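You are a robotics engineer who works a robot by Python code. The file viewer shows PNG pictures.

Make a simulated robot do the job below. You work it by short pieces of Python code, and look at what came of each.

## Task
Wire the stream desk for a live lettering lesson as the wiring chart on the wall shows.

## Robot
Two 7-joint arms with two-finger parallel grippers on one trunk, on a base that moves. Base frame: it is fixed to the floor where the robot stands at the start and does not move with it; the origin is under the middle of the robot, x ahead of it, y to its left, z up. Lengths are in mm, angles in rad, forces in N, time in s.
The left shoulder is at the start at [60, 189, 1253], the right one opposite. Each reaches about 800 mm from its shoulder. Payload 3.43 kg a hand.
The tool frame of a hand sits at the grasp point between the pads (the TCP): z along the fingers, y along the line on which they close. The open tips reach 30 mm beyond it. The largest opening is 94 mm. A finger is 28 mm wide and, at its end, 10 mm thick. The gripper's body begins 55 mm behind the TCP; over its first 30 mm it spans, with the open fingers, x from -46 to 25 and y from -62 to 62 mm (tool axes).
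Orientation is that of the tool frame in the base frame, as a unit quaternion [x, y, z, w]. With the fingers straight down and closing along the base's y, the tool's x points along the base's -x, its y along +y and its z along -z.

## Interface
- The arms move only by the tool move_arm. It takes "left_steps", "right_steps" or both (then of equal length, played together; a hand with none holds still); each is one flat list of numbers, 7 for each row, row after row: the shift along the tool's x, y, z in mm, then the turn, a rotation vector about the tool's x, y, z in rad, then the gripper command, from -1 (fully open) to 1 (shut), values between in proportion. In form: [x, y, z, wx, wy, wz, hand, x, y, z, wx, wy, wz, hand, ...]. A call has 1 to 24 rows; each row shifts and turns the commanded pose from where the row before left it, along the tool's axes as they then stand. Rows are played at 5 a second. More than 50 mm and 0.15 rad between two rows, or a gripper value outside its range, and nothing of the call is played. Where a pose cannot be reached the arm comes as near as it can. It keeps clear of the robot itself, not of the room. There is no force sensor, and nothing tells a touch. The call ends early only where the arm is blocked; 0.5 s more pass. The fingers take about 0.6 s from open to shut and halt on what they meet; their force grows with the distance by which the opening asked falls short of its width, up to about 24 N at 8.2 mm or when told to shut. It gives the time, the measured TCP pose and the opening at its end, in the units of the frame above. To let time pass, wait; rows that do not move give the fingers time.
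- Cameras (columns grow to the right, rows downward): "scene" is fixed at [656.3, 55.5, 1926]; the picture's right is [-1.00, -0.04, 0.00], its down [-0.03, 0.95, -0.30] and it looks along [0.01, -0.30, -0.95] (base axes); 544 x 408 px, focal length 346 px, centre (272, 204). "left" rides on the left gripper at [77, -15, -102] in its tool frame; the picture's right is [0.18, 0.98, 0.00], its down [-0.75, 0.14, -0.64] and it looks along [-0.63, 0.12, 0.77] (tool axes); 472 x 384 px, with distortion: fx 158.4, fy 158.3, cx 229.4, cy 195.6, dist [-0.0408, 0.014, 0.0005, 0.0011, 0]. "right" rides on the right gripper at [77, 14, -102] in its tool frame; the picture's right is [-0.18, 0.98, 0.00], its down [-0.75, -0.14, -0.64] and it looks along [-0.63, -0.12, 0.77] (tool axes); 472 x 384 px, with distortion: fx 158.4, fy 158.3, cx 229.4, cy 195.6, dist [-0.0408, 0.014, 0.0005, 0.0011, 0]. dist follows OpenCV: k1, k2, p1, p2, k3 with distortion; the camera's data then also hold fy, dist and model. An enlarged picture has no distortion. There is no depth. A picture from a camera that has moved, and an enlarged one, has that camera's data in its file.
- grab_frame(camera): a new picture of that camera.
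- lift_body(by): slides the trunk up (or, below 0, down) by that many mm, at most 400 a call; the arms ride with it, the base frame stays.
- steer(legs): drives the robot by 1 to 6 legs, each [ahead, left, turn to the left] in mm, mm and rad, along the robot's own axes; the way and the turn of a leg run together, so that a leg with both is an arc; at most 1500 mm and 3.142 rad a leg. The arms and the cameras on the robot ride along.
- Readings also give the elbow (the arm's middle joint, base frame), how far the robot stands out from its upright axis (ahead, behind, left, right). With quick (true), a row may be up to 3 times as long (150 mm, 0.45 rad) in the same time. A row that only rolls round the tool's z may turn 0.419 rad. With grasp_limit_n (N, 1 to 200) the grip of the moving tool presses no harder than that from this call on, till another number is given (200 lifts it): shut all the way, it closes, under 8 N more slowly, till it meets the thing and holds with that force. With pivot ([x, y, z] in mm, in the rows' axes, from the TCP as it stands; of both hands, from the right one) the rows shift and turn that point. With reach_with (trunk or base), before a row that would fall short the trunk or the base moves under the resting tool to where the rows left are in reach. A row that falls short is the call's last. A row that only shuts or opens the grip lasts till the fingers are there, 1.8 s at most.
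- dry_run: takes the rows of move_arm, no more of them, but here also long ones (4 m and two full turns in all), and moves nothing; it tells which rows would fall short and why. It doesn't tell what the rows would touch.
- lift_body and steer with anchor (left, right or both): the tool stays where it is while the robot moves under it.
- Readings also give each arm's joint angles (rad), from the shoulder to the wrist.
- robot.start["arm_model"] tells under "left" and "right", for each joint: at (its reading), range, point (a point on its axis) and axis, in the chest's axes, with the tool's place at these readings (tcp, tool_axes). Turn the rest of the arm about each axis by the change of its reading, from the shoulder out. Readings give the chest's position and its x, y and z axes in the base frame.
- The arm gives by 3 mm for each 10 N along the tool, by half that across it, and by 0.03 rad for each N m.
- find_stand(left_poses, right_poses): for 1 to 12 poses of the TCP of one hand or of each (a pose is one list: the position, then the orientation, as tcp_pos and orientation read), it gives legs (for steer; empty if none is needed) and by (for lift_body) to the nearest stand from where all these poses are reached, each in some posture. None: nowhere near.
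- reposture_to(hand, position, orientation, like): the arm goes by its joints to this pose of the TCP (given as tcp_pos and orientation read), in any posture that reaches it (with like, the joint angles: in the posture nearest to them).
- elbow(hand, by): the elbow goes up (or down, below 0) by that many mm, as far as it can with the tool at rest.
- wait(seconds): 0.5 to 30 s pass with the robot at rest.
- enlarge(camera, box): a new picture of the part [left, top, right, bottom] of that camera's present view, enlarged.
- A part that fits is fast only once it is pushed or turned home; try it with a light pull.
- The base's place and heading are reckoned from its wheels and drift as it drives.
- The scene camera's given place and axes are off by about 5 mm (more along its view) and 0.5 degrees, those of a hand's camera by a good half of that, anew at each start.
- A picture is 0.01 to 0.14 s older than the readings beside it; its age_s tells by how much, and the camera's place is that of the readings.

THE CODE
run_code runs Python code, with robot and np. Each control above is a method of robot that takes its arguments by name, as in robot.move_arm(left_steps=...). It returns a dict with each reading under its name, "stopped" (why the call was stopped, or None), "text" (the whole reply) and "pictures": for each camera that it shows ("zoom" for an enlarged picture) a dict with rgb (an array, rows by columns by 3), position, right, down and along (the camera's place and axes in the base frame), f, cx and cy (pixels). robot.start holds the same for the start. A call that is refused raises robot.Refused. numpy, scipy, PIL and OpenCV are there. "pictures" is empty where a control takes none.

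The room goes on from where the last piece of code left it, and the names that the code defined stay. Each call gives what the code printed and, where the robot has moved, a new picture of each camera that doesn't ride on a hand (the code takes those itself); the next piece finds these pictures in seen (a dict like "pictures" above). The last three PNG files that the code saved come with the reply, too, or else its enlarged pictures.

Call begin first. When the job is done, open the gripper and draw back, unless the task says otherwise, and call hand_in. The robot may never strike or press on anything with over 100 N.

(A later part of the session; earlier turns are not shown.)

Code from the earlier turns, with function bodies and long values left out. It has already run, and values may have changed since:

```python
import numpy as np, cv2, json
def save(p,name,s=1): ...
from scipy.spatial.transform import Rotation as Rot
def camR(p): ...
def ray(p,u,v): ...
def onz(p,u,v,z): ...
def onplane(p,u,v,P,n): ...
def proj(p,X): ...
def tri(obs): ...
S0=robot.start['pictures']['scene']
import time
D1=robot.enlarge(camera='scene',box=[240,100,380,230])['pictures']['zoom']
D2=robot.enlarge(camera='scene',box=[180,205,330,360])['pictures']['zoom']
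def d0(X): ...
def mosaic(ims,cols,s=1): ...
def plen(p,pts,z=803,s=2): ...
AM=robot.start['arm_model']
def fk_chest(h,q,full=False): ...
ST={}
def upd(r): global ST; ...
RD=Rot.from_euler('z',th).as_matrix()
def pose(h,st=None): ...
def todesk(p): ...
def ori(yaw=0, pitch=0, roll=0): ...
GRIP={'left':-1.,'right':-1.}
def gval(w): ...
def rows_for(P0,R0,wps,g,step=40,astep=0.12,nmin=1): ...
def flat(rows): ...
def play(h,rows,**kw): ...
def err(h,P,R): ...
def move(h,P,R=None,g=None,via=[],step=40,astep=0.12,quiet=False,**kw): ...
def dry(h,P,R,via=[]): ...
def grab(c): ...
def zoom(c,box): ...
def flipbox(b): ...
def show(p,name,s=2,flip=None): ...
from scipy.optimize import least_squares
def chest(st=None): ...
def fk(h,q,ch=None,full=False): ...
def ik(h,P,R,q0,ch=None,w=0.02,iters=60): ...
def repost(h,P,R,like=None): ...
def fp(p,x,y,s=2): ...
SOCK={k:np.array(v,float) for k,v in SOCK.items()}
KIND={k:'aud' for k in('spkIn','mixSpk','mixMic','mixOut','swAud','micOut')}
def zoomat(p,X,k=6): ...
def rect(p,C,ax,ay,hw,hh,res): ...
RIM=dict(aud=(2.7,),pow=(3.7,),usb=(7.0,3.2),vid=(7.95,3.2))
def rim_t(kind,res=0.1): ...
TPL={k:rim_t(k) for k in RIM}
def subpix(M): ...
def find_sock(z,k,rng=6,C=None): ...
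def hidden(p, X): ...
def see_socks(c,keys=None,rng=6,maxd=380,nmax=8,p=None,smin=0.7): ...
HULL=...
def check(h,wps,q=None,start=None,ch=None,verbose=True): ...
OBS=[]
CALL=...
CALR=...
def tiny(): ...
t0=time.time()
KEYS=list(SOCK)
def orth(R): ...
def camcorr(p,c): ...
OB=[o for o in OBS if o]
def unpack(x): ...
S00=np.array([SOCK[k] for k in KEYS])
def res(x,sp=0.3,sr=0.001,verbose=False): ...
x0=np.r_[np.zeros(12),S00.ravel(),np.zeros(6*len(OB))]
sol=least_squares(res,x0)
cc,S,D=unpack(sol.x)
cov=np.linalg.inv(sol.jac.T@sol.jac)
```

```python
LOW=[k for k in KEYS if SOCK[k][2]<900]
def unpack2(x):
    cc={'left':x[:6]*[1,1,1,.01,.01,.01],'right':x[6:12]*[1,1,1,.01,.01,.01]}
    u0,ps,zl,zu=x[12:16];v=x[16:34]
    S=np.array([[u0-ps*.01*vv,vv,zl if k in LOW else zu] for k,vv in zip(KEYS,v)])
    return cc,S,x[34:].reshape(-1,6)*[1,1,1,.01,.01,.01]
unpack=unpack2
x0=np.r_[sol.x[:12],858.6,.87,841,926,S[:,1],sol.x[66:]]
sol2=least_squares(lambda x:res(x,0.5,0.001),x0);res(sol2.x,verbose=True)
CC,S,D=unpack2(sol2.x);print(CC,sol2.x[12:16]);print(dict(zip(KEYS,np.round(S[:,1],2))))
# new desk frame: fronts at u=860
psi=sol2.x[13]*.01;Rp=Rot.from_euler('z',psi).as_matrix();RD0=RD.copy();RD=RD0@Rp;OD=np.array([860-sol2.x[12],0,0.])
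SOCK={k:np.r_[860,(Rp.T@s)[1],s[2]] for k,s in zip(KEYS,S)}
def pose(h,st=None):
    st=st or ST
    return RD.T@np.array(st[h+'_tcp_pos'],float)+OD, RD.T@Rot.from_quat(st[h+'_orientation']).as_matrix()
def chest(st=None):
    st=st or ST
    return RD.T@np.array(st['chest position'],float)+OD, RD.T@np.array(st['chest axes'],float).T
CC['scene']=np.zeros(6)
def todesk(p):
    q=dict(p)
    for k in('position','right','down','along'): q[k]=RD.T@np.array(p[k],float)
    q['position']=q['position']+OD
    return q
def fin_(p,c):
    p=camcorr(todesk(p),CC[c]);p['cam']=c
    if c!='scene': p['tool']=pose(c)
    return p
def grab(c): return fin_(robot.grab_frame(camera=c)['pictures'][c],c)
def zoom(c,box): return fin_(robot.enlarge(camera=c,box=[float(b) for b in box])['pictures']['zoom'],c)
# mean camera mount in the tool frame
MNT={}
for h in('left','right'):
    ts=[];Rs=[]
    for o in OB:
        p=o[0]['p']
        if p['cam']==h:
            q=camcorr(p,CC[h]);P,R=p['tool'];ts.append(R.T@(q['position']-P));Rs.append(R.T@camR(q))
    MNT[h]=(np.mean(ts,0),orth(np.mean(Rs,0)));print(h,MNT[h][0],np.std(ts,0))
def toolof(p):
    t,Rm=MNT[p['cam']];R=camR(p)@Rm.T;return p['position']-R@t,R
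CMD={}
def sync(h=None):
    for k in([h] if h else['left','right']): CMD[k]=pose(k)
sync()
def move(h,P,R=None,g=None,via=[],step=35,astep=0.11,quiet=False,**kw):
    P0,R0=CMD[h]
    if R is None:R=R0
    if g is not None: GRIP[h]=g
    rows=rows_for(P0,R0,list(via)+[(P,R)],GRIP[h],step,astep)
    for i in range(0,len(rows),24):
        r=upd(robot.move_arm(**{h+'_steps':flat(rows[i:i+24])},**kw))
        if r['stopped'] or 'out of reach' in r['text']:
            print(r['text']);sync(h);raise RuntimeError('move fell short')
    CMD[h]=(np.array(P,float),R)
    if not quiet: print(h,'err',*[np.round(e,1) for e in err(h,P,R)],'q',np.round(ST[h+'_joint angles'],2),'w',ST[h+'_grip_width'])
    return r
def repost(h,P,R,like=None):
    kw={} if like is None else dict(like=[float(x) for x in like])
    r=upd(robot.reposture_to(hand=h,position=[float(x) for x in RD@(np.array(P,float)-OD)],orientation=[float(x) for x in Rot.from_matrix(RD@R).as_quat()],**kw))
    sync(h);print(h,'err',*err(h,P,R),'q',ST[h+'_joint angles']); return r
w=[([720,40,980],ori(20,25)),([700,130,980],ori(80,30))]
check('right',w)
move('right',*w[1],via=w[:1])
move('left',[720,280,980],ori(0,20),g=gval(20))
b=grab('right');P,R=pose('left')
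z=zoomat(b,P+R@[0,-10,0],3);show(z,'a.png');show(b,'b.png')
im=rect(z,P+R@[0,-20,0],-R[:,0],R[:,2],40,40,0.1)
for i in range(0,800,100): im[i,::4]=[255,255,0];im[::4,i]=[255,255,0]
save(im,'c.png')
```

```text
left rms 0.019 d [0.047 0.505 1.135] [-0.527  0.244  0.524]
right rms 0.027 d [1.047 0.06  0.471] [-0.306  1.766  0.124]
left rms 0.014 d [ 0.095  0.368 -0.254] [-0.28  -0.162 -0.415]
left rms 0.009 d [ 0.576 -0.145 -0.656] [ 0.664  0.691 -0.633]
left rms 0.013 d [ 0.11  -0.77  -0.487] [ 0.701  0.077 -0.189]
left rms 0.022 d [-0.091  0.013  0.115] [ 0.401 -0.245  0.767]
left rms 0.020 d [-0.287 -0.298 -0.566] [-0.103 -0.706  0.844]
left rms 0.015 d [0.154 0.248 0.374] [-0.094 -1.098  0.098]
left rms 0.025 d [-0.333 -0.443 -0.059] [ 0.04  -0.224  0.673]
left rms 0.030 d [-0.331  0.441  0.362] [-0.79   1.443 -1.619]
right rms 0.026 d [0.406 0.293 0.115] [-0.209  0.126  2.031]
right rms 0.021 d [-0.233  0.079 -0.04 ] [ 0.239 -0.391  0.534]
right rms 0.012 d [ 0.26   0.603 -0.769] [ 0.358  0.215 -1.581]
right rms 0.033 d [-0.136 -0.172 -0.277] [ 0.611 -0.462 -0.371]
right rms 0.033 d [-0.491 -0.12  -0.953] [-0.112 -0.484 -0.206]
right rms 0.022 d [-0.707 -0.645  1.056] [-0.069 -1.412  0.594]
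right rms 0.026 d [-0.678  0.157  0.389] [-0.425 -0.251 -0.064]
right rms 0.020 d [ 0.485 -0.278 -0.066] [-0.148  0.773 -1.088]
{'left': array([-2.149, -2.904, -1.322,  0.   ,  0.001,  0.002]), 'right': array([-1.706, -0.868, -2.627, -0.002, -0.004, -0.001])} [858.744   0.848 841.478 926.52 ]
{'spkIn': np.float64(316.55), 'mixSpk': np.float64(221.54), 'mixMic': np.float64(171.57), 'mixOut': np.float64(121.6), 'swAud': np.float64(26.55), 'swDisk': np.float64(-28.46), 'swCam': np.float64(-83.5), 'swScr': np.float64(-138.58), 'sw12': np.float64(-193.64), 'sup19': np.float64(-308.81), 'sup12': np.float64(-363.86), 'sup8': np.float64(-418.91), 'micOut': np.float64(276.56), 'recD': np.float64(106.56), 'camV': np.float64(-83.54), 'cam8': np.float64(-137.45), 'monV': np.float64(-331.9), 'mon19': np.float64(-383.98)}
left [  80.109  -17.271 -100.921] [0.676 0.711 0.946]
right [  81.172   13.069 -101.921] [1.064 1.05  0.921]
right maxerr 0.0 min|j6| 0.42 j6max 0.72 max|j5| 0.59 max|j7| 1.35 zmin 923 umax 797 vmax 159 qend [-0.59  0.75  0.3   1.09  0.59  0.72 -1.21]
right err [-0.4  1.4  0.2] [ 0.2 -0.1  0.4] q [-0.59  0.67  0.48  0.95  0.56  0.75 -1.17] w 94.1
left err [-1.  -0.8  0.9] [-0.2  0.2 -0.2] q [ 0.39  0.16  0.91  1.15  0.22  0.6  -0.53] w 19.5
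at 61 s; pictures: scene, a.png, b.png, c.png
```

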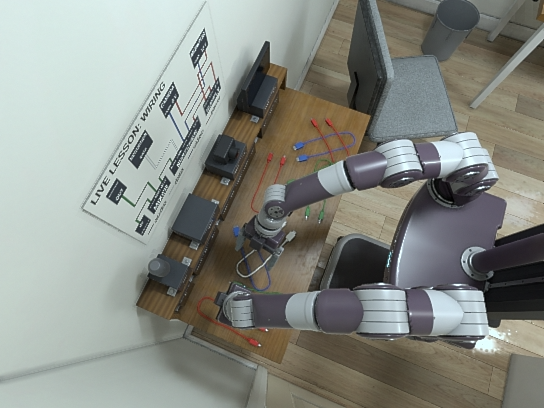

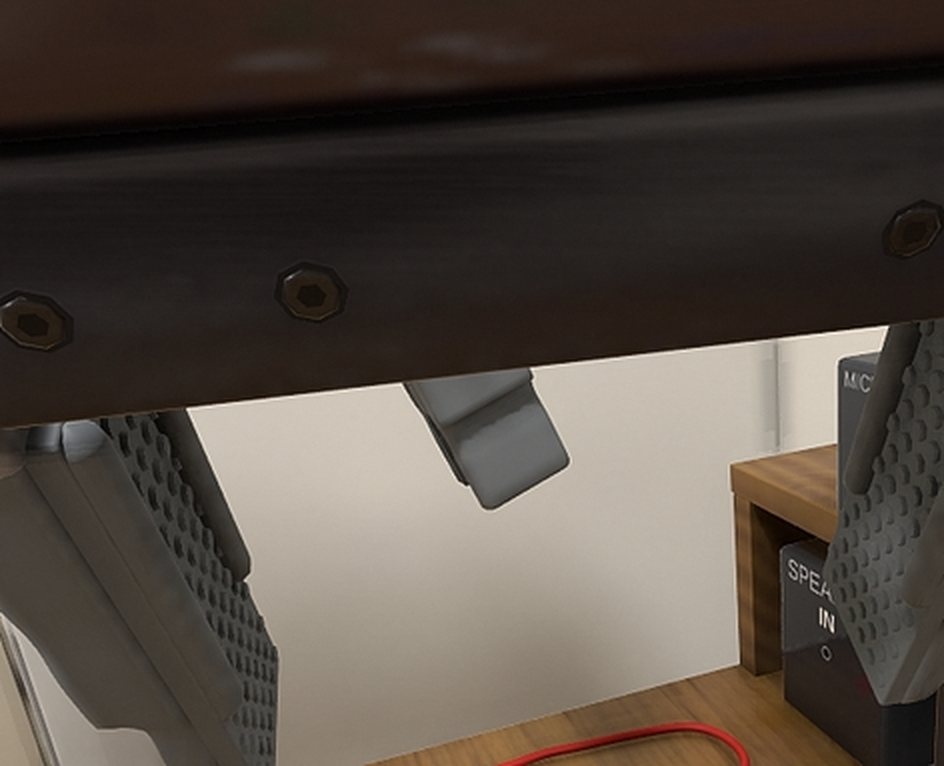

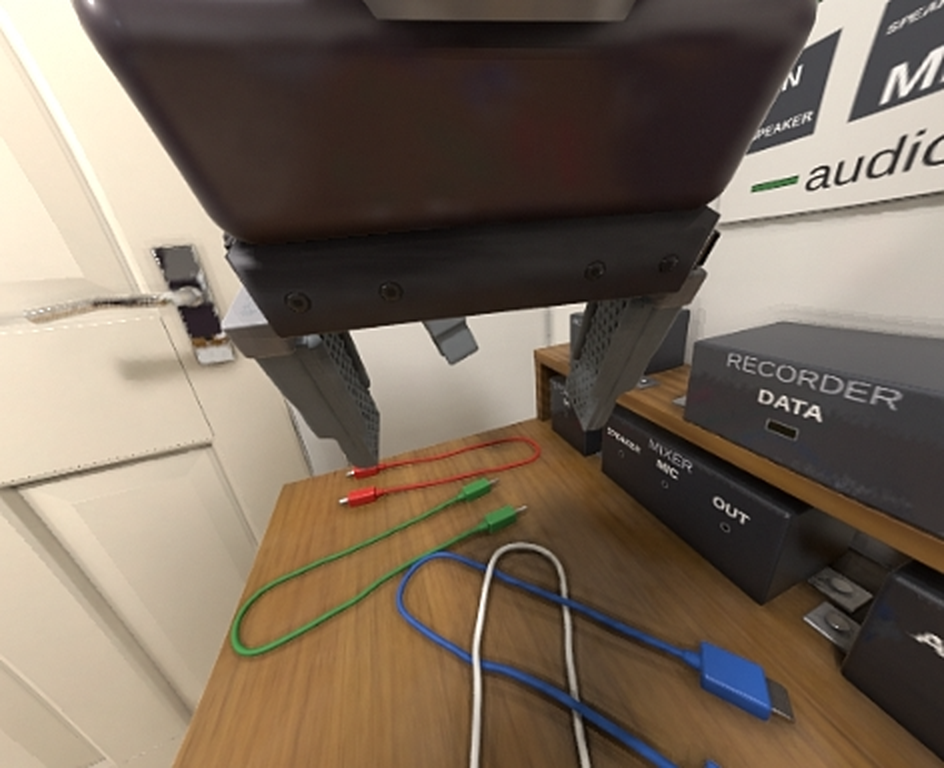

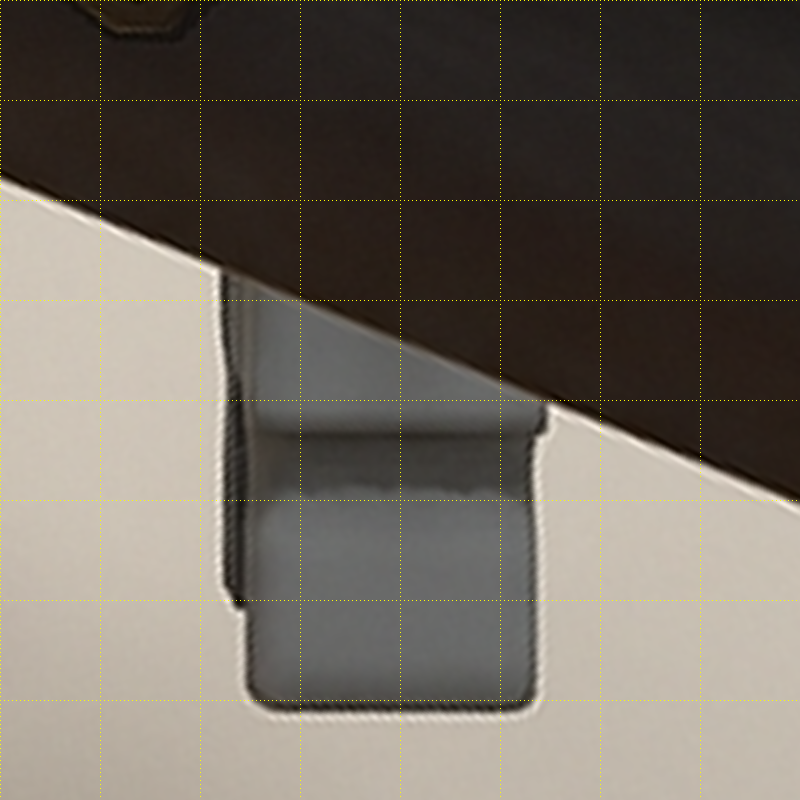

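```python
def grid(im,C,hw,hh,res,stepmm,lab=True):
    # im: top view, up = +u, left = +v
    im=im.copy();H,W=im.shape[:2]
    for v in np.arange(np.ceil((C[1]-hw)/stepmm)*stepmm,C[1]+hw,stepmm):
        x=int((C[1]+hw-v)/res)
        if 0<=x<W: im[::5,x]=[255,255,0];cv2.putText(im,'%d'%v,(x+2,H-4),0,0.42,(255,255,0),1,cv2.LINE_AA)
    for u in np.arange(np.ceil((C[0]-hh)/stepmm)*stepmm,C[0]+hh,stepmm):
        y=int((C[0]+hh-u)/res)
        if 0<=y<H: im[y,::5]=[255,255,0];cv2.putText(im,'%d'%u,(2,y-2),0,0.42,(255,255,0),1,cv2.LINE_AA)
    return im
def topmap(ps,C=(700,-50,803),hw=470,hh=200,res=0.65,st=50):
    out=None
    for p in ps:
        im=rect(p,C,[0,-1,0],[-1,0,0],hw,hh,res)
        q=dict(p);q['rgb']=np.zeros_like(p['rgb']);q['rgb'][3:-3,3:-3]=255;m=rect(q,C,[0,-1,0],[-1,0,0],hw,hh,res)[...,0]>250
        if out is None: out=im
        else: out[m]=im[m]
    return grid(out,C,hw,hh,res,st)
SS=[todesk(p) for p in(S0,D1,D2)]
save(topmap(SS),'a.png')
move('left',[720,262,900],ori(0,25),g=-1)
move('right',[700,130,920],ori(75,30))
a=grab('left');b=grab('right');X=np.array([735,262,806.])
za=zoomat(a,X,4);zb=zoomat(b,X,5);show(za,'b.png');show(zb,'c.png')
```

```text
left err [-0.2 -0.1  0.8] [-0.1  0.1  0. ] q [ 0.36  0.2   1.11  1.13  0.46  0.32 -0.76] w 94.1
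right err [-0.2  1.   1.3] [ 0.1 -0.   0.3] q [-0.61  0.73  0.56  0.95  0.63  0.59 -1.18] w 94.1
at 63 s; pictures: scene, a.png, b.png, c.png
```

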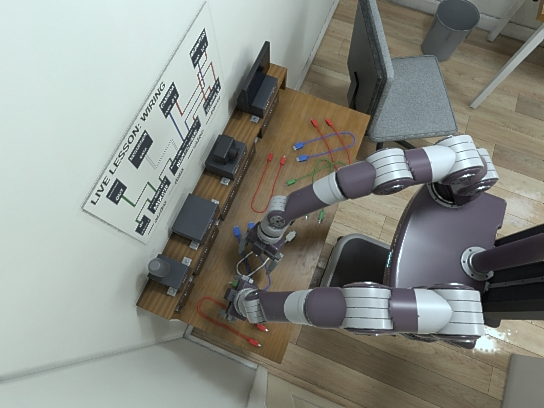

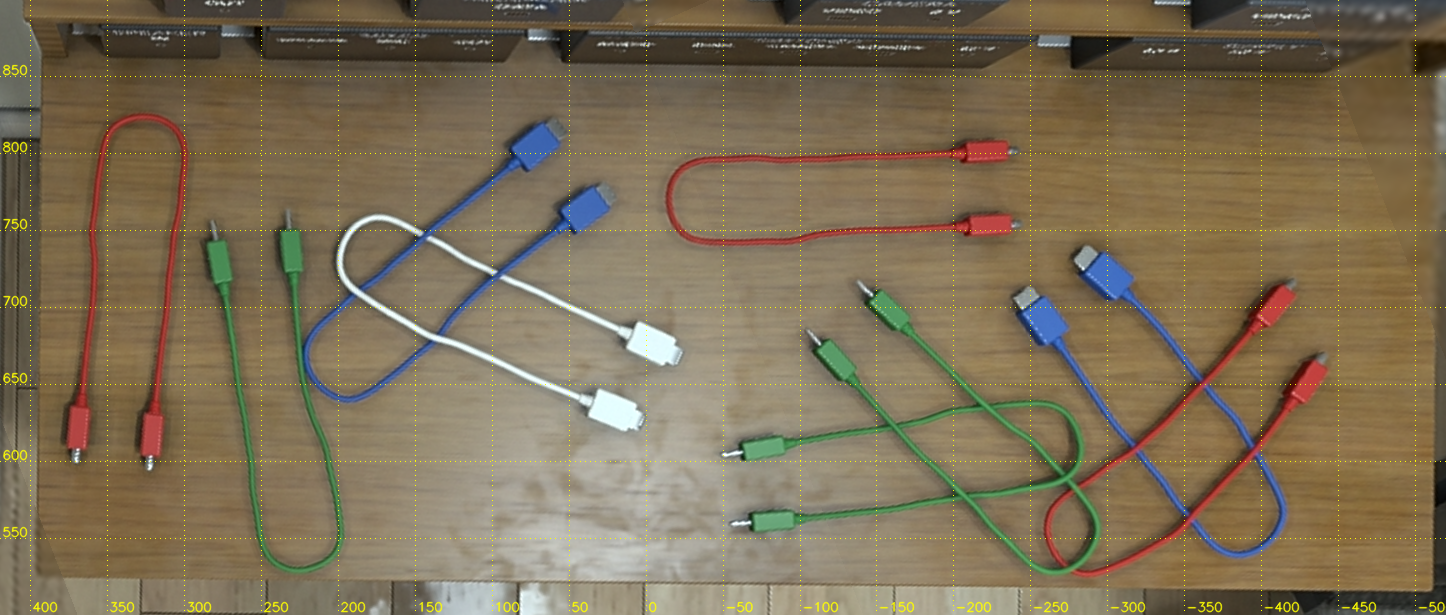

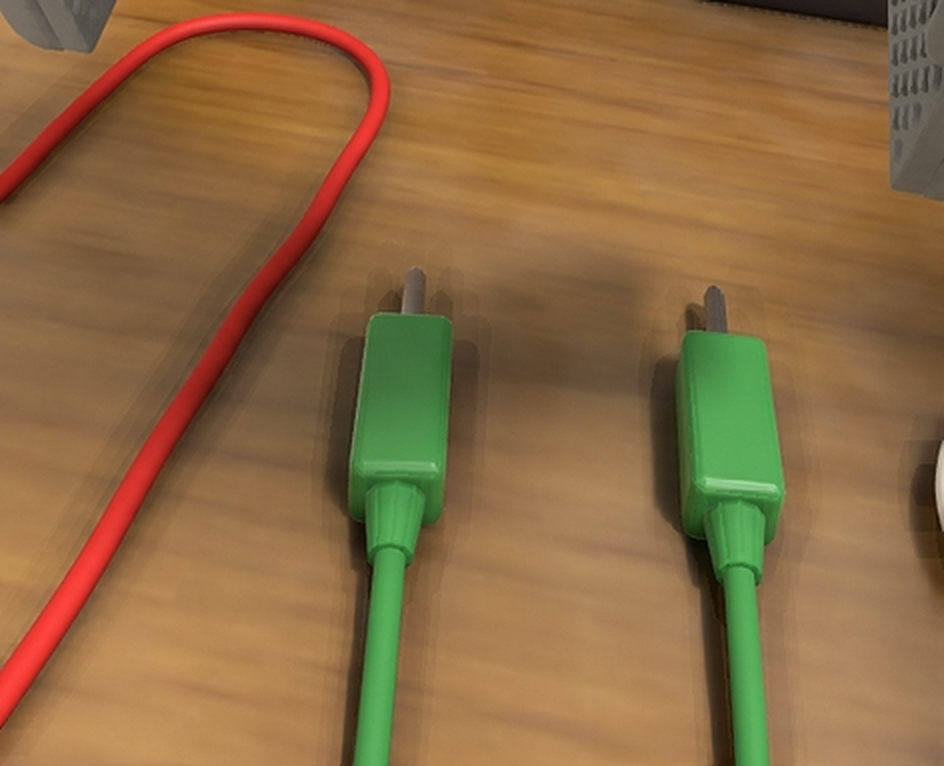

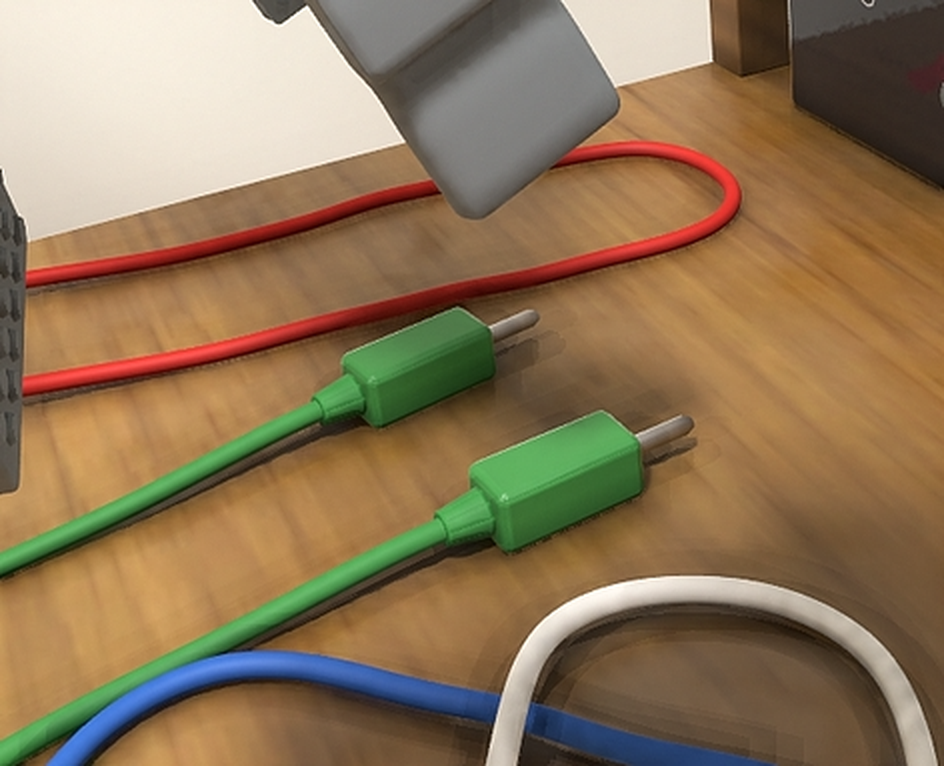

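```python
from scipy.ndimage import map_coordinates, gaussian_filter1d
def pnp(obs,sp=0.8,sr=0.0012):
    def f(x):
        d=x*[1,1,1,.01,.01,.01];r=[]
        for ob in obs:
            p=camcorr(ob['p'],d);X=SOCK[ob['k']]
            r+=list((proj(p,X)[0]-ob['uv'])/p['f']*((X-p['position'])@p['along'])/0.06)
        return np.r_[r,d[:3]/sp,d[3:]/sr]
    s=least_squares(f,np.zeros(6),loss='soft_l1',f_scale=2.);return s.x*[1,1,1,.01,.01,.01],np.abs(s.fun[:-6]).max()*.06 if obs else 0
class View:
    def __init__(s,c,keys=None,nmax=4,quiet=False,maxd=400):
        s.c=c;s.raw=grab(c);s.obs=see_socks(c,keys,rng=5,maxd=maxd,nmax=nmax,p=s.raw) if nmax else []
        s.d,s.e=pnp(s.obs) if s.obs else (np.zeros(6),0)
        s.p=camcorr(s.raw,s.d)
        if not quiet: print(c,'pnp',[o['k'] for o in s.obs],np.round(s.d*[1,1,1,1e3,1e3,1e3],1),'res %.2f'%s.e)
    def at(s,X,k=6): return camcorr(zoomat(s.raw,np.array(X,float),k),s.d)
    def tool(s): return toolof(s.p)
PL=dict(aud=dict(L=28,W=13,H=12,r=1.3,n=14,nw=3.5,nh=3.5,col='g'),pow=dict(L=28,W=14,H=12,r=1.3,n=9.5,nw=5.5,nh=5.5,col='r'),
        vid=dict(L=28,W=20,H=12,r=1.3,n=10,nw=14,nh=4.5,col='b'),usb=dict(L=28,W=18,H=12,r=1.3,n=10,nw=12,nh=4.5,col='w'))
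def colsig(rgb,col):
    f=rgb.astype(np.float32);R,G,B=f[...,0],f[...,1],f[...,2];s=R+G+B+30
    if col=='g': x=((G-np.maximum(R,B))/s+0.02)/0.16
    if col=='r': x=((R-1.9*G)/s)/0.14+0.1
    if col=='b': x=((B-R)/s-0.06)/0.2
    if col=='w': x=(f.min(2)-105)/60
    return np.clip(x,0,1)
def sil_samples(half,r,cen,o,n=8):
    # silhouette samples of a rounded box (o: camera in the plug frame): rows of (s[3], normal[3])
    out=[];inner=np.maximum(half-r,1e-3)
    for ax in range(3):
        b,c=[(1,2),(0,2),(0,1)][ax]
        if inner[ax]<0.5: continue
        for sb in(-1,1):
            for sc in(-1,1):
                m=max(3,int(2*inner[ax]/1.5))
                for t in np.linspace(-.85,.85,m):
                    s=np.zeros(3);s[ax]=t;s[b]=sb;s[c]=sc;X=cen+s*inner;d=X-o;e=np.eye(3)[ax]
                    nn=np.cross(e,d);nn/=np.linalg.norm(nn)
                    if nn[b]*sb+nn[c]*sc<0: nn=-nn
                    if nn[b]*sb>=0 and nn[c]*sc>=0: out.append(np.r_[s,nn])
    return np.array(out).reshape(-1,6)
def finger_boxes(tool,w):
    P,R=tool;B=[]
    for s in(-1,1):
        B+=[(P,R,np.array([0,s*(w/2+5.2),17.]),np.array([14.5,5.2,13.5])),(P,R,np.array([0,s*(w/2+9),-26.]),np.array([15.5,9,30.]))]
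    B.append((P,R,np.array([0,0,-90.]),np.array([26,64,36.])))
    return B
def blocked(o,X,boxes,pad=0.0):
    X=np.atleast_2d(X);m=np.zeros(len(X),bool)
    for P,R,c,h in boxes:
        oo=R.T@(o-P)-c;d=(X-o)@R;d=np.where(abs(d)<1e-9,1e-9,d)
        t1=(-h-pad-oo)/d;t2=(h+pad-oo)/d;a=np.minimum(t1,t2).max(1);b=np.maximum(t1,t2).min(1)
        m|=(a<b)&(a<0.999)&(b>0)
    return m
def body_pts(S,m):
    half=np.array([m['L'],m['W'],m['H']])/2;return np.array([-m['L']/2,0,0])+S[:,:3]*(half-m['r'])+m['r']*S[:,3:]
def body_edges(p,sig,P,R,m,rng,boxes):
    o=R.T@(p['position']-P);half=np.array([m['L'],m['W'],m['H']])/2
    S=sil_samples(half,m['r'],np.array([-m['L']/2,0,0]),o);Xl=body_pts(S,m);X=P+Xl@R.T;N=S[:,3:]@R.T
    ok=~blocked(p['position'],X,boxes)&~blocked(p['position'],X+N*1.0,boxes)&~blocked(p['position'],X-N*0.8,boxes)
    uv=proj(p,X);nn=proj(p,X+N*.1)-uv;tt=np.array([np.eye(3)[np.argmin(abs(s[:3]))] for s in S])@R.T;tt=proj(p,X+tt*.1)-uv;tt/=np.linalg.norm(tt,axis=1)[:,None]
    nn-=tt*(nn*tt).sum(1)[:,None];sc=np.linalg.norm(nn,axis=1)*10;nn/=np.linalg.norm(nn,axis=1)[:,None]
    ts=np.arange(-rng-.8,rng+.81,0.05);out=[];H,W=sig.shape
    for i in np.where(ok)[0]:
        q=uv[i]+nn[i]*sc[i]*ts[:,None]-.5
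        if q.min()<0 or q[:,0].max()>W-1 or q[:,1].max()>H-1: continue
        pr=map_coordinates(sig,[q[:,1],q[:,0]],order=1);g=-gaussian_filter1d(pr,4,order=1)
        g[:16]=0;g[-16:]=0;j=np.argmax(g*np.exp(-ts**2/2/(rng*.8)**2))
        if j>=16 and j<len(ts)-16 and pr[j-14:j-6].mean()-pr[j+6:j+14].mean()>0.35:
            out.append(np.r_[S[i],uv[i]+nn[i]*sc[i]*ts[j],nn[i],sc[i]])
    return np.array(out).reshape(-1,11)
def fit_plug(ps,kind,P,R,prior=(5,5,5,.3,.3,.3),dims=False,boxes=[],rngs=(3,2,1,.6),quiet=False,extra=None):
    m=dict(PL[kind]);sigs=[colsig(p['rgb'],m['col']) for p in ps];P0=np.array(P,float);R0=R;x=np.zeros(9);pr=np.r_[prior,[3,3,3] if dims else[1e-3]*3]
    def st(x):
        mm=dict(m);mm['L']+=x[6];mm['W']+=x[7];mm['H']+=x[8]
        Rn=R0@Rot.from_rotvec(x[3:6]).as_matrix();c=np.array([m['L']*.7,0,0])
        return P0-R0@c+R0@x[:3]+Rn@c,Rn,mm
    for rng in rngs:
        P,R,mm=st(x);E=[body_edges(p,s,P,R,mm,rng,boxes) for p,s in zip(ps,sigs)]
        def f(x):
            P,R,mm=st(x);r=[x/pr]
            for p,e in zip(ps,E):
                if len(e): r.append(((proj(p,P+body_pts(e[:,:6],mm)@R.T)-e[:,6:8])*e[:,8:10]).sum(1)/e[:,10]/(0.25*rng))
            return np.concatenate(r)
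        s=least_squares(f,x,loss='cauchy',f_scale=1.5,x_scale=pr);x=s.x
    P,R,mm=st(x);rms=np.median(abs(s.fun[9:]))*.25*rng if len(s.fun)>9 else -1
    if not quiet: print('plug',np.round(P,2),'ypr',np.round(Rot.from_matrix(R).as_euler('ZYX',degrees=True),1),'n',[len(e) for e in E],'med %.2f'%rms,*([{k:round(float(mm[k]),2) for k in'LWH'}] if dims else[]))
    return P,R,mm,E
def yawR(y,p=0,r=0): return Rot.from_euler('ZYX',[y,p,r],degrees=True).as_matrix()
def overlay(p,P,R,m,E=None,hw=32,hh=22,px=640,C=None,marks=[]):
    C=P+R@[-8,0,0] if C is None else np.array(C,float);d=C-p['position'];d/=np.linalg.norm(d);ax=np.cross(d,[0,0,1.]);ax/=np.linalg.norm(ax);ay=np.cross(d,ax);res=2*hw/px
    im=rect(p,C,ax,ay,hw,hh,res).copy()
    def T(X):
        X=np.atleast_2d(X);r=X-p['position'];Y=p['position']+r*(((C-p['position'])@d)/(r@d))[:,None]-C
        return np.stack([(Y@ax+hw)/res,(Y@ay+hh)/res],1)
    def dot(X,col,rad=1):
        for q in T(X): cv2.circle(im,(int(q[0]*16-8),int(q[1]*16-8)),rad*16,col,-1,cv2.LINE_AA,4)
    if P is not None:
        o=R.T@(p['position']-P);S=sil_samples(np.array([m['L'],m['W'],m['H']])/2,m['r'],np.array([-m['L']/2,0,0]),o)
        dot(P+body_pts(S,m)@R.T,(255,255,0))
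        half=np.array([m['n'],m['nw'],m['nh']])/2;rr=m['nh']/2 if m['nw']==m['nh'] else .3;cen=np.array([m['n']/2,0,0])
        S=sil_samples(half,rr,cen,o);dot(P+(cen+S[:,:3]*(half-rr)+rr*S[:,3:])@R.T,(0,255,255));dot(P+R@[m['n'],0,0],(255,0,255),2)
    for X in marks: dot(X,(255,128,0),2)
    return im
va=View('left');vb=View('right')
za=va.at(X,4);zb=vb.at(X,5);ims=[]
for P0,y in(([750,231,806],3),([745,278,806],9)):
    P,R,mm,E=fit_plug([za,zb],'aud',P0,yawR(y),dims=True,rngs=(4,3,2,1,.6,.6));ims+=[overlay(p,P,R,mm) for p in(za,zb)]
save(mosaic(ims,2),'a.png')
```

```text
left pnp ['mixSpk', 'spkIn', 'swDisk'] [ 0.2  0.4  0.1 -0.2 -0.  -0.5] res 0.03
right pnp ['recD', 'mixOut', 'mixMic', 'spkIn'] [ 0.2 -0.9  0.9  0.5 -0.2 -0.1] res 0.03
plug [748.22 224.99 806.26] ypr [  4.4  -0.6 -14.5] n [53, 53] med 0.05 {'L': 27.44, 'W': 13.73, 'H': 11.73}
plug [740.58 272.9  805.94] ypr [10.   0.3 -1.6] n [49, 49] med 0.01 {'L': 27.38, 'W': 12.57, 'H': 11.13}
at 63 s; pictures: a.png
```

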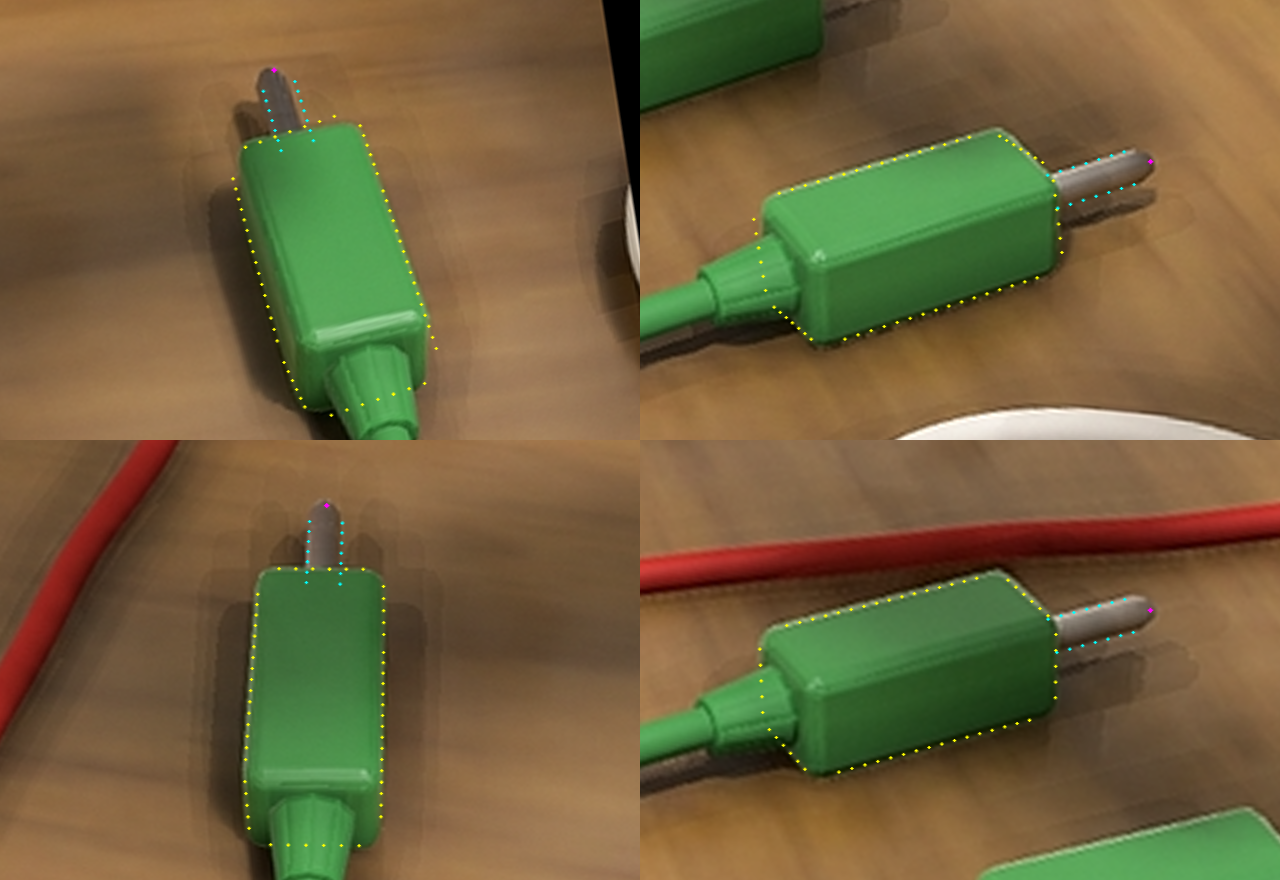

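```python
ZD=800.3
PL['aud'].update(L=27.6,W=12.8,H=11.4)
def coarse(p,kind,C,rad=30):
    m=PL[kind];res=0.25;C=np.array([C[0],C[1],ZD+m['H']/2]);hw=rad+25
    im=rect(p,C,[0,-1,0],[-1,0,0],hw,hw,res);M=(colsig(im,m['col'])>.5).astype(np.uint8)
    M=cv2.morphologyEx(M,cv2.MORPH_CLOSE,np.ones((5,5),np.uint8))
    k=int(10.5/res);M=cv2.morphologyEx(M,cv2.MORPH_OPEN,cv2.getStructuringElement(cv2.MORPH_ELLIPSE,(k,k)))
    n,lab,stt,cen=cv2.connectedComponentsWithStats(M);best=None
    for i in range(1,n):
        if stt[i,4]*res*res<150: continue
        X=C+np.array([hw-(cen[i,1]+.5)*res,hw-(cen[i,0]+.5)*res,0])
        if best is None or np.linalg.norm(X-C)<np.linalg.norm(best-C): best=X
    if best is None or np.linalg.norm(best-C)>rad: raise RuntimeError('no plug found')
    return best
def locate(ps,kind,C,yaw,rad=25,boxes=[],free=False):
    m=PL[kind];c=coarse(ps[0],kind,C,rad);best=None
    for dy in(0,-12,12):
        R=yawR(yaw+dy);pr=(4,4,1.5,.2,.1,.3) if free else(4,4,.3,.02,.02,.3)
        P,R,mm,E=fit_plug(ps,kind,c+R@[m['L']/2,0,0],R,prior=pr,boxes=boxes,rngs=(3,2,1.2,.7,.6),quiet=True)
        n=sum(len(e) for e in E)
        if best is None or n>best[0]: best=(n,P,R)
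    n,P,R=best;ypr=Rot.from_matrix(R).as_euler('ZYX',degrees=True);print('plug at',np.round(P,1),'ypr',np.round(ypr,1),'n',n)
    return P,R
def grasp_pose(P,yaw,pitch=25,back=15.5,clear=0.8):
    R=ori(yaw,pitch);p=np.radians(abs(pitch));low=11*np.sin(p)-3*np.cos(p)+3
    tip=np.array(P,float)-yawR(yaw)@[back,0,0];tip[2]=ZD+clear+low
    return tip-30*R[:,2],R
def yawof(R): return np.degrees(np.arctan2(R[1,0],R[0,0]))
def corrected(h,v,P,R):
    # command that brings the tool, as seen in view v, to (P,R)
    Pv,Rv=v.tool();Pc,Rc=CMD[h];return Pc+(np.array(P)-Pv),R@Rv.T@Rc
P,R=locate([za,zb],'aud',[735,228],4)
G,RG=grasp_pose(P,yawof(R));print(G)
move('left',G+[0,0,30],RG,g=gval(26))
va=View('left');za=va.at(P+R@[-10,0,0],3)
print('tool seen - cmd',va.tool()[0]-CMD['left'][0],np.degrees(Rot.from_matrix(va.tool()[1]@CMD['left'][1].T).as_rotvec()))
P,R=locate([za],'aud',P+R@[-14,0,0],yawof(R))
show(va.raw,'a.png',1.5);save(overlay(za,P,R,PL['aud']),'b.png')
```

```text
plug at [748.5 225.4 805.8] ypr [ 5.   0.3 -1.1] n 97
[720.451 222.967 833.219]
left err [-2.8  0.7  0.4] [-0.2  0.1 -0.1] q [ 0.24  0.3   1.06  1.21  0.38  0.15 -0.5 ] w 25.9
left pnp ['mixMic', 'mixOut'] [ 0.9  0.2  0.7 -0.1  0.7  0. ] res 0.01
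tool seen - cmd [ 2.359 -0.264 -0.818] [ 0.133 -0.127  0.07 ]
plug at [749.  225.8 804.8] ypr [5.9 0.3 2.1] n 50
at 64 s; pictures: scene, a.png, b.png
```

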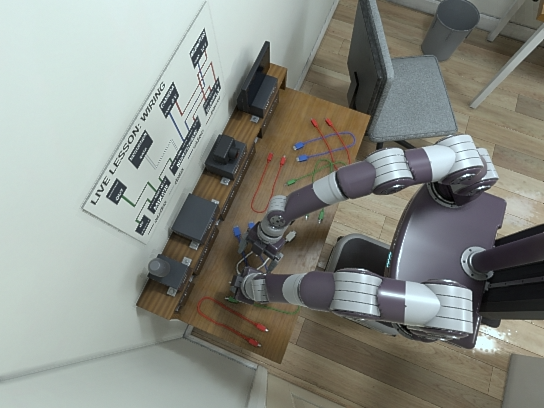

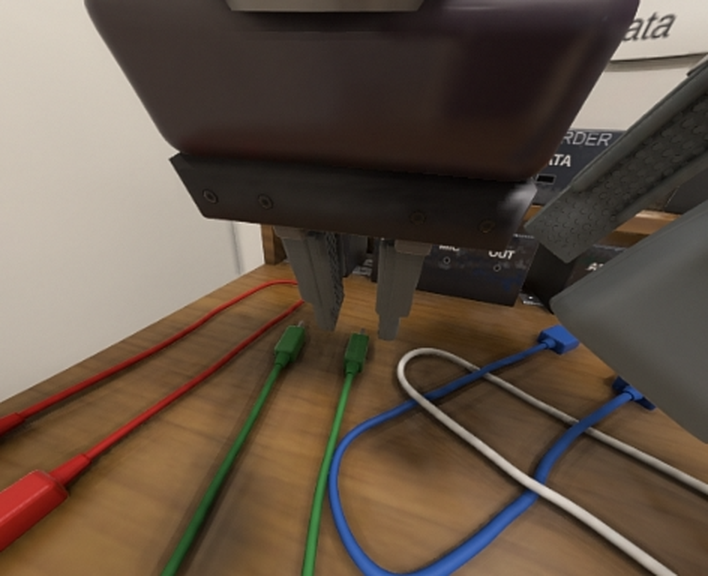

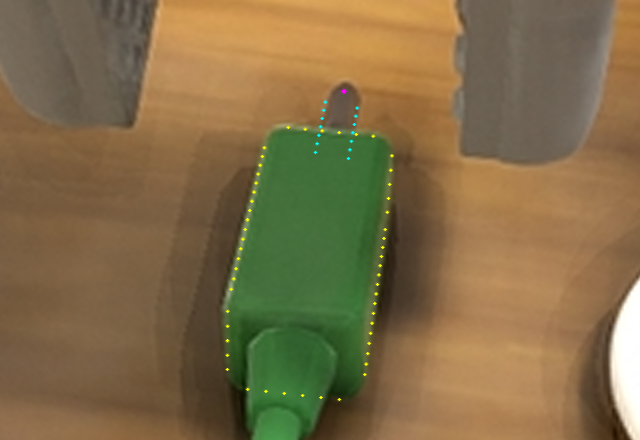

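```python
move('right',[720,60,930],ori(50,30))
upd(robot.lift_body(by=-70,anchor='both'));sync()
print(ST['left_joint angles'],ST['right_joint angles'],chest()[0],pose('left')[0])
def dev(h,v):
    Pv,Rv=v.tool();print('seen-cmd',np.round(Pv-CMD[h][0],2),np.round(np.degrees(Rot.from_matrix(Rv@CMD[h][1].T).as_rotvec()),2))
move('left',G+[0,0,25],RG)
va=View('left');dev('left',va)
Pc,Rc=corrected('left',va,G,RG)
move('left',Pc+[0,0,3],Rc,step=12)
va=View('left');dev('left',va);print('to go',G-va.tool()[0])
vb=View('right');zb=vb.at(P,5);za=va.at(P+R@[-10,0,0],3)
save(mosaic([overlay(za,P,R,PL['aud']),overlay(zb,P,R,PL['aud'])],2),'b.png')
```

```text
right err [-0.2  0.2  0.5] [-0.  -0.2  0.3] q [-0.54  0.56  0.6   1.19  0.53  0.34 -0.81] w 94.1
[0.243, 0.227, 1.072, 1.211, 0.288, 0.204, -0.412] [-0.539, 0.513, 0.592, 1.192, 0.468, 0.386, -0.738] [ 198.292  -60.012 1084.2  ] [723.139 222.358 863.   ]
left err [-0.7 -1.4  0.1] [-0.1  0.1  0.1] q [ 0.25  0.22  1.09  1.2   0.31  0.19 -0.44] w 25.9
left pnp ['swAud'] [ 0.6 -0.6  0.6  0.3  0.6  0.3] res 0.00
seen-cmd [-0.26  1.49  0.48] [ 0.1  -0.09 -0.01]
left err [ 1.  -1.2 -1.7] [-0.1  0.  -0. ] q [ 0.24  0.27  1.14  1.15  0.36  0.17 -0.49] w 25.9
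left pnp ['swAud'] [-0.2 -0.5 -0.2  0.2 -0.2  0.2] res 0.00
seen-cmd [-1.44  2.32  0.31] [ 0.1  -0.07  0.07]
to go [ 1.177 -0.829 -2.835]
right pnp ['swDisk', 'swAud', 'swCam', 'mixOut'] [ 0.6 -0.1 -0.3  0.3 -0.3 -0. ] res 0.05
at 70 s; pictures: scene, b.png
```

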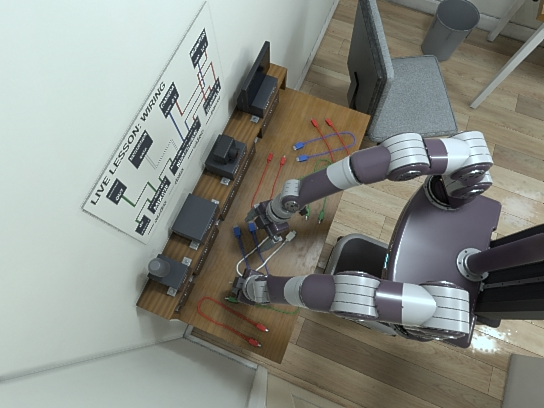

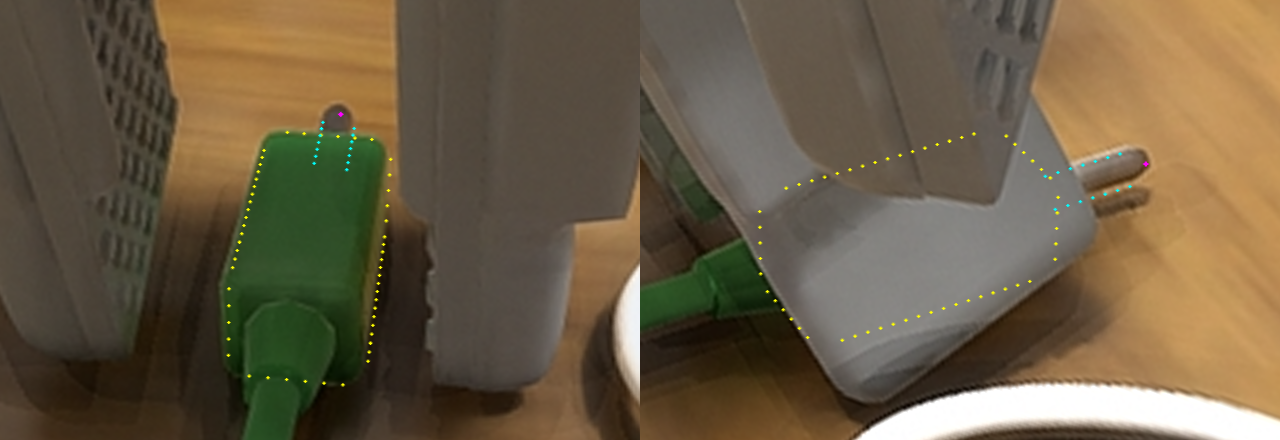

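```python
def grip(h,g,n=1,**kw):
    GRIP[h]=g;r=upd(robot.move_arm(**{h+'_steps':flat([[0,0,0,0,0,0,g]]*n)},**kw));print(h,'width',ST[h+'_grip_width']);return r
def rel(h,d,R=None,**kw):
    return move(h,CMD[h][0]+np.array(d,float),R,**kw)
G,RG=grasp_pose(P,yawof(R),back=17.5)
rel('left',G-va.tool()[0])
grip('left',1)
va=View('left');dev('left',va);Pt,Rt=va.tool()
rel('left',[10,0,36],step=15)
move('right',[770,40,925],ori(70,30),g=-1)
va=View('left');dev('left',va);vb=View('right')
INH={'left':(RG.T@(P-G),RG.T@R)}
def inhand(h,tool): return tool[0]+tool[1]@INH[h][0],tool[1]@INH[h][1]
Pp,Rp=inhand('left',va.tool());print(Pp)
zb=vb.at(Pp,6);za=va.at(Pp+Rp@[-10,0,0],4)
save(mosaic([overlay(za,Pp,Rp,PL['aud']),overlay(zb,Pp,Rp,PL['aud'])],2),'b.png');show(vb.raw,'a.png',1.5)
```

```text
left err [ 1.  -1.3 -0.5] [-0.1 -0.  -0.2] q [ 0.24  0.28  1.14  1.14  0.37  0.16 -0.49] w 25.9
left width 11.9
left pnp ['swAud'] [ 0.   0.1  0.  -0.   0.  -0. ] res 0.00
seen-cmd [-0.54  2.35  0.28] [0.05 0.03 0.02]
left err [ 2.5  0.3 -1.9] [-0.1 -0.  -0.2] q [ 0.23  0.25  1.03  1.22  0.25  0.22 -0.36] w 11.9
right err [-0.9 -1.4 -0.3] [ 0.1  0.2 -0. ] q [-0.4   0.75  0.5   0.87  0.58  0.73 -1.22] w 94.1
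left pnp ['mixMic', 'mixOut', 'swAud', 'swDisk'] [ 0.5 -0.3  1.4  0.4 -0.1 -0.3] res 0.05
seen-cmd [-1.76  0.69  0.27] [ 0.07 -0.02  0.04]
right pnp ['swDisk', 'swAud', 'mixOut', 'mixMic'] [-0.1 -1.   0.6 -0.1 -0.1  0.4] res 0.02
[758.719 223.706 840.686]
at 73 s; pictures: scene, b.png, a.png
```

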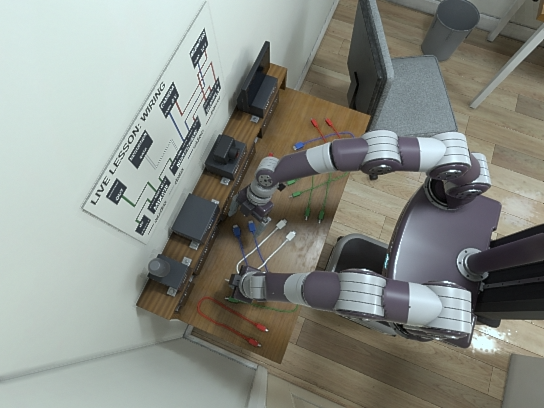

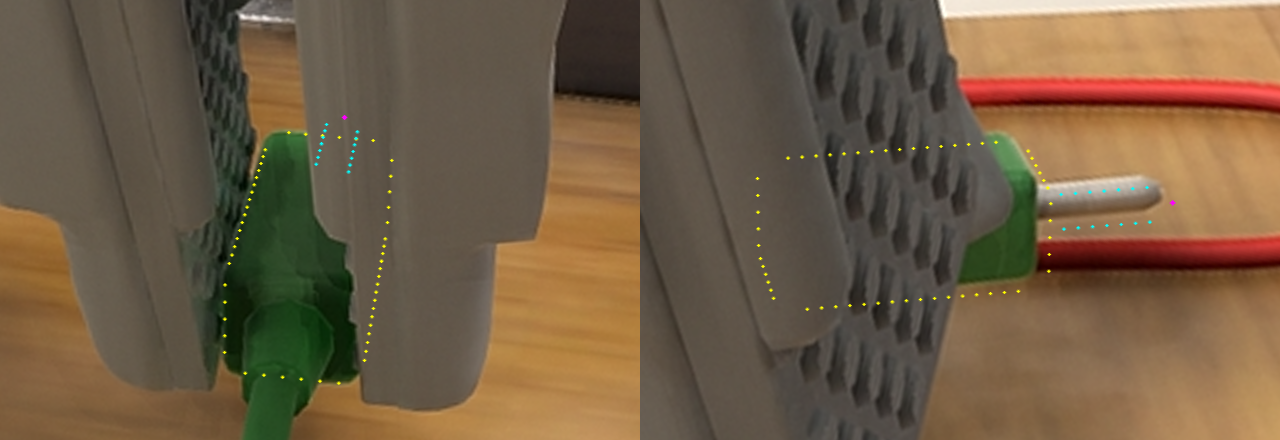

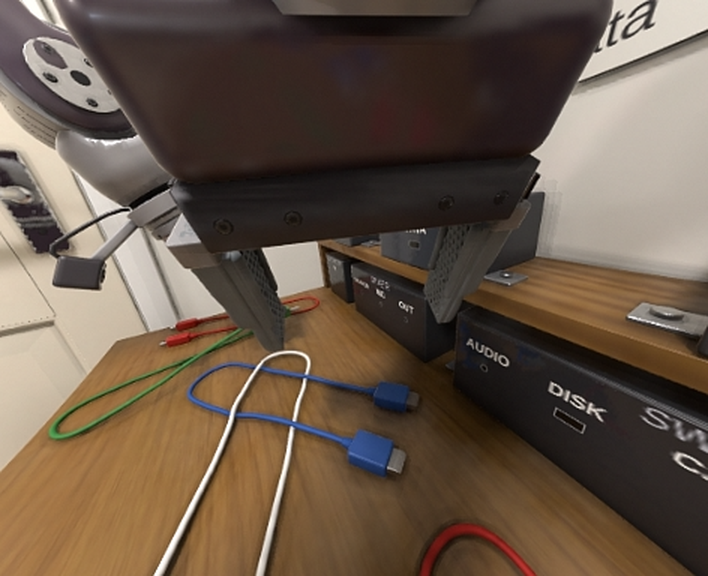

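```python
def rod(a,t):
    K=np.array([[0,-a[2],a[1]],[a[2],0,-a[0]],[-a[1],a[0],0]]);return np.eye(3)+np.sin(t)*K+(1-np.cos(t))*K@K
AMn={h:dict(ax=np.array(m['axis'])/np.linalg.norm(m['axis'],axis=1)[:,None],pt=np.array(m['point']),at=np.array(m['at']),tcp=np.array(m['tcp']),T=orth(np.array(m['tool_axes']).T)) for h,m in AM.items()}
def fk_chest(h,q,full=False):
    m=AMn[h];R=np.eye(3);t=np.zeros(3);pts=[];axs=[]
    for i in range(7):
        a=m['ax'][i];p=m['pt'][i];pts.append(R@p+t);axs.append(R@a);Ri=rod(a,q[i]-m['at'][i]);t=t+R@(p-Ri@p);R=R@Ri
    P=R@m['tcp']+t;Rt=R@m['T']
    return (P,Rt,np.array(pts),np.array(axs)) if full else (P,Rt)
def hull(w):
    H=HULL.copy();H[:6,1]=np.sign(H[:6,1])*(w/2+np.array([10,10,13,13,13,13]));H[2:6,2]=28;return H
def dense(w):
    pts=[hull(w)]
    for z,x0,x1,y in((0,-14,14,w/2+18),(-30,-14,14,w/2+18),(-55,-25,25,62),(-85,-35,35,60),(-115,-40,40,55),(-160,-40,40,40),(-205,-50,50,50),(-240,-50,50,50)):
        pts.append([[x,yy,z] for x in(x0,0,x1) for yy in(-y,-y/2,0,y/2,y)])
    return np.concatenate([np.array(p,float) for p in pts])
from scipy.spatial.distance import cdist
def find_obs(h,T,work,side,umax=805,zmin=868,az=(58,80),dep=(14,34),dist=(230,360),n=1500,seed=0,ch=None,ws=(0,94)):
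    # h observes the point T from the side (side=-1: from the right, +1: from the left); work = pose of the other tool
    rs=np.random.RandomState(seed);t,Rm=MNT[h];W=work[0]+dense(20)@work[1].T;c=[]
    for i in range(n):
        a,d,L=rs.uniform(*az),rs.uniform(*dep),rs.uniform(*dist);w=ws[i%len(ws)]
        dirv=yawR(-side*a,d)@[1,0,0];C=T-L*dirv;R=ori(-side*(a+rs.uniform(-35,45)),rs.uniform(12,50));P=C-R@t
        H=P+dense(w)@R.T
        if H[:,0].max()>umax or H[:,2].min()<zmin or H[:,1].max()>440 or H[:,1].min()<-540: continue
        x=(R@Rm).T@dirv
        if x[2]<0.3 or abs(x[0]/x[2])>1.15 or abs(x[1]/x[2])>0.9: continue
        if blocked(C,T+np.array([[0,0,0],[-25,0,0],[12,0,0]]),finger_boxes((P,R),w),4).any(): continue
        if cdist(H,W).min()<45: continue
        c.append((abs(a-72)/10+d/12+L/60,P,R,w,(a,d,L)))
    c.sort(key=lambda x:x[0]);q0=np.array(ST[h+'_joint angles'])
    for s,P,R,w,info in c[:80]:
        q,e,ea=ik(h,P,R,q0,ch,iters=40)
        if e<.5 and ea<.005 and 0.25<abs(q[5]) and -1.8<q[5]<0.86 and abs(q[4])<2.6 and abs(q[6])<2.8 and q[3]>0.45:
            print('obs',np.round(P),'yaw/pitch',np.round([yawof(-R),np.degrees(np.arccos(-R[2,2]))]),'w',w,'az/dep/L',np.round(info),'q',np.round(q,2));return P,R,w
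    raise RuntimeError('no observer pose (%d candidates)'%len(c))
def nose_geom(m):
    rr=m['nh']/2 if m['nw']==m['nh'] else .3;L=m['n']-m.get('tap',2.2)
    return np.array([L/2+rr-.3,m['nw']/2,m['nh']/2]),rr,np.array([L/2+.3,0,0])
def nose_edges(p,P,R,m,rng,boxes):
    half,rr,cen=nose_geom(m);o=R.T@(p['position']-P);S=sil_samples(half,rr,cen,o);S=S[abs(S[:,3])<1e-6]
    if m['nw']==m['nh']:
        d=cen-o;nn=np.cross([1,0,0],d);nn/=np.linalg.norm(nn)
        S=np.array([[t,0,0,*(s*nn)] for s in(-1,1) for t in np.linspace(-.95,.95,9)])
    Xl=cen+S[:,:3]*(half-rr)+rr*S[:,3:];X=P+Xl@R.T;N=S[:,3:]@R.T
    bb=boxes+[(P,R,np.array([-m['L']/2,0,0]),np.array([m['L'],m['W'],m['H']])/2)]
    ok=~blocked(p['position'],X,bb,.4)&(X[:,0]<859)
    uv=proj(p,X);nn=proj(p,X+N*.1)-uv;tt=proj(p,X+R[:,0]*.1)-uv;tt/=np.linalg.norm(tt,axis=1)[:,None]
    nn-=tt*(nn*tt).sum(1)[:,None];sc=np.linalg.norm(nn,axis=1)*10;nn/=np.linalg.norm(nn,axis=1)[:,None]
    ts=np.arange(-rng-.8,rng+.81,0.05);out=[];im=p['rgb'].astype(np.float32)
    for i in np.where(ok)[0]:
        q=uv[i]+nn[i]*sc[i]*ts[:,None]-.5
        g=np.sqrt(sum(gaussian_filter1d(map_coordinates(im[...,c],[q[:,1],q[:,0]],order=1),3,order=1)**2 for c in range(3)))
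        g[:16]=0;g[-16:]=0;j=np.argmax(g*np.exp(-ts**2/2/(rng*.7)**2))
        if 16<j<len(ts)-17 and g[j]>1.0: out.append(np.r_[Xl[i],uv[i]+nn[i]*sc[i]*ts[j],nn[i],sc[i]])
    return np.array(out).reshape(-1,8)
def fit_held(ps,kind,P,R,boxes,prior=(2,.15,2,.006,.06,.006),rngs=(2.5,1.5,1,.6,.5),bw=None):
    # prior in plug axes: along, lateral, up, roll, pitch, yaw
    m=PL[kind];sigs=[colsig(p['rgb'],m['col']) for p in ps];P0=np.array(P,float);R0=R;x=np.zeros(6);pr=np.array(prior,float);c=np.array([18,0,0.])
    bw=bw or [1]*len(ps)
    def st(x):
        Rn=R0@Rot.from_rotvec(x[3:6]).as_matrix();return P0-R0@c+R0@x[:3]+Rn@c,Rn
    for it,rng in enumerate(rngs):
        P,R=st(x);E=[body_edges(p,s,P,R,m,rng,boxes) if w else [] for p,s,w in zip(ps,sigs,bw)];N=[nose_edges(p,P,R,m,rng,boxes) if it else [] for p in ps]
        def f(x):
            P,R=st(x);r=[]
            for p,e,n,w in zip(ps,E,N,bw):
                if len(e): r.append(w*((proj(p,P+body_pts(e[:,:6],m)@R.T)-e[:,6:8])*e[:,8:10]).sum(1)/e[:,10]/max(.3,0.3*rng))
                if len(n): r.append(((proj(p,P+n[:,:3]@R.T)-n[:,3:5])*n[:,5:7]).sum(1)/n[:,7]/(0.35*rng))
            r=np.concatenate(r) if r else np.zeros(0)
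            return np.r_[x/pr,np.sign(r)*np.sqrt(np.log1p(r*r))]
        x=least_squares(f,x,x_scale=pr).x
    P,R=st(x);print('held: shift',np.round(x[:3],2),'turn',np.round(np.degrees(x[3:]),1),'n',[len(e) for e in E],[len(e) for e in N])
    return P,R
def tool_for(h,Pp,Rp):
    R=Rp@INH[h][1].T;return np.array(Pp,float)-R@INH[h][0],R
INH['left']=(INH['left'][0]+INH['left'][1]@[-1,0,1],INH['left'][1])
k='mixSpk';Tt=tool_for('left',SOCK[k]-[14+12,0,0],np.eye(3));print(Tt[0])
o=find_obs('right',SOCK[k]-[12,0,0],Tt,-1)
check('right',[o[:2]]);check('left',[Tt])
```

```text
[804.684 215.309 868.763]
obs [718.  58. 926.] yaw/pitch [90. 43.] w 0 az/dep/L [ 63.  18. 335.] q [-0.36  0.69  0.57  1.01  1.    0.86 -1.9 ]
right maxerr 0.0 min|j6| 0.73 j6max 0.85 max|j5| 1.01 max|j7| 1.91 zmin 900 umax 825 vmax 80 qend [-0.36  0.71  0.52  1.05  1.01  0.85 -1.91]
left maxerr 0.0 min|j6| 0.22 j6max 0.33 max|j5| 0.36 max|j7| 0.51 zmin 840 umax 824 vmax 281 qend [ 0.22  0.66  0.57  1.17  0.36  0.33 -0.51]
at 73 s; pictures: none, as the robot has not moved
```

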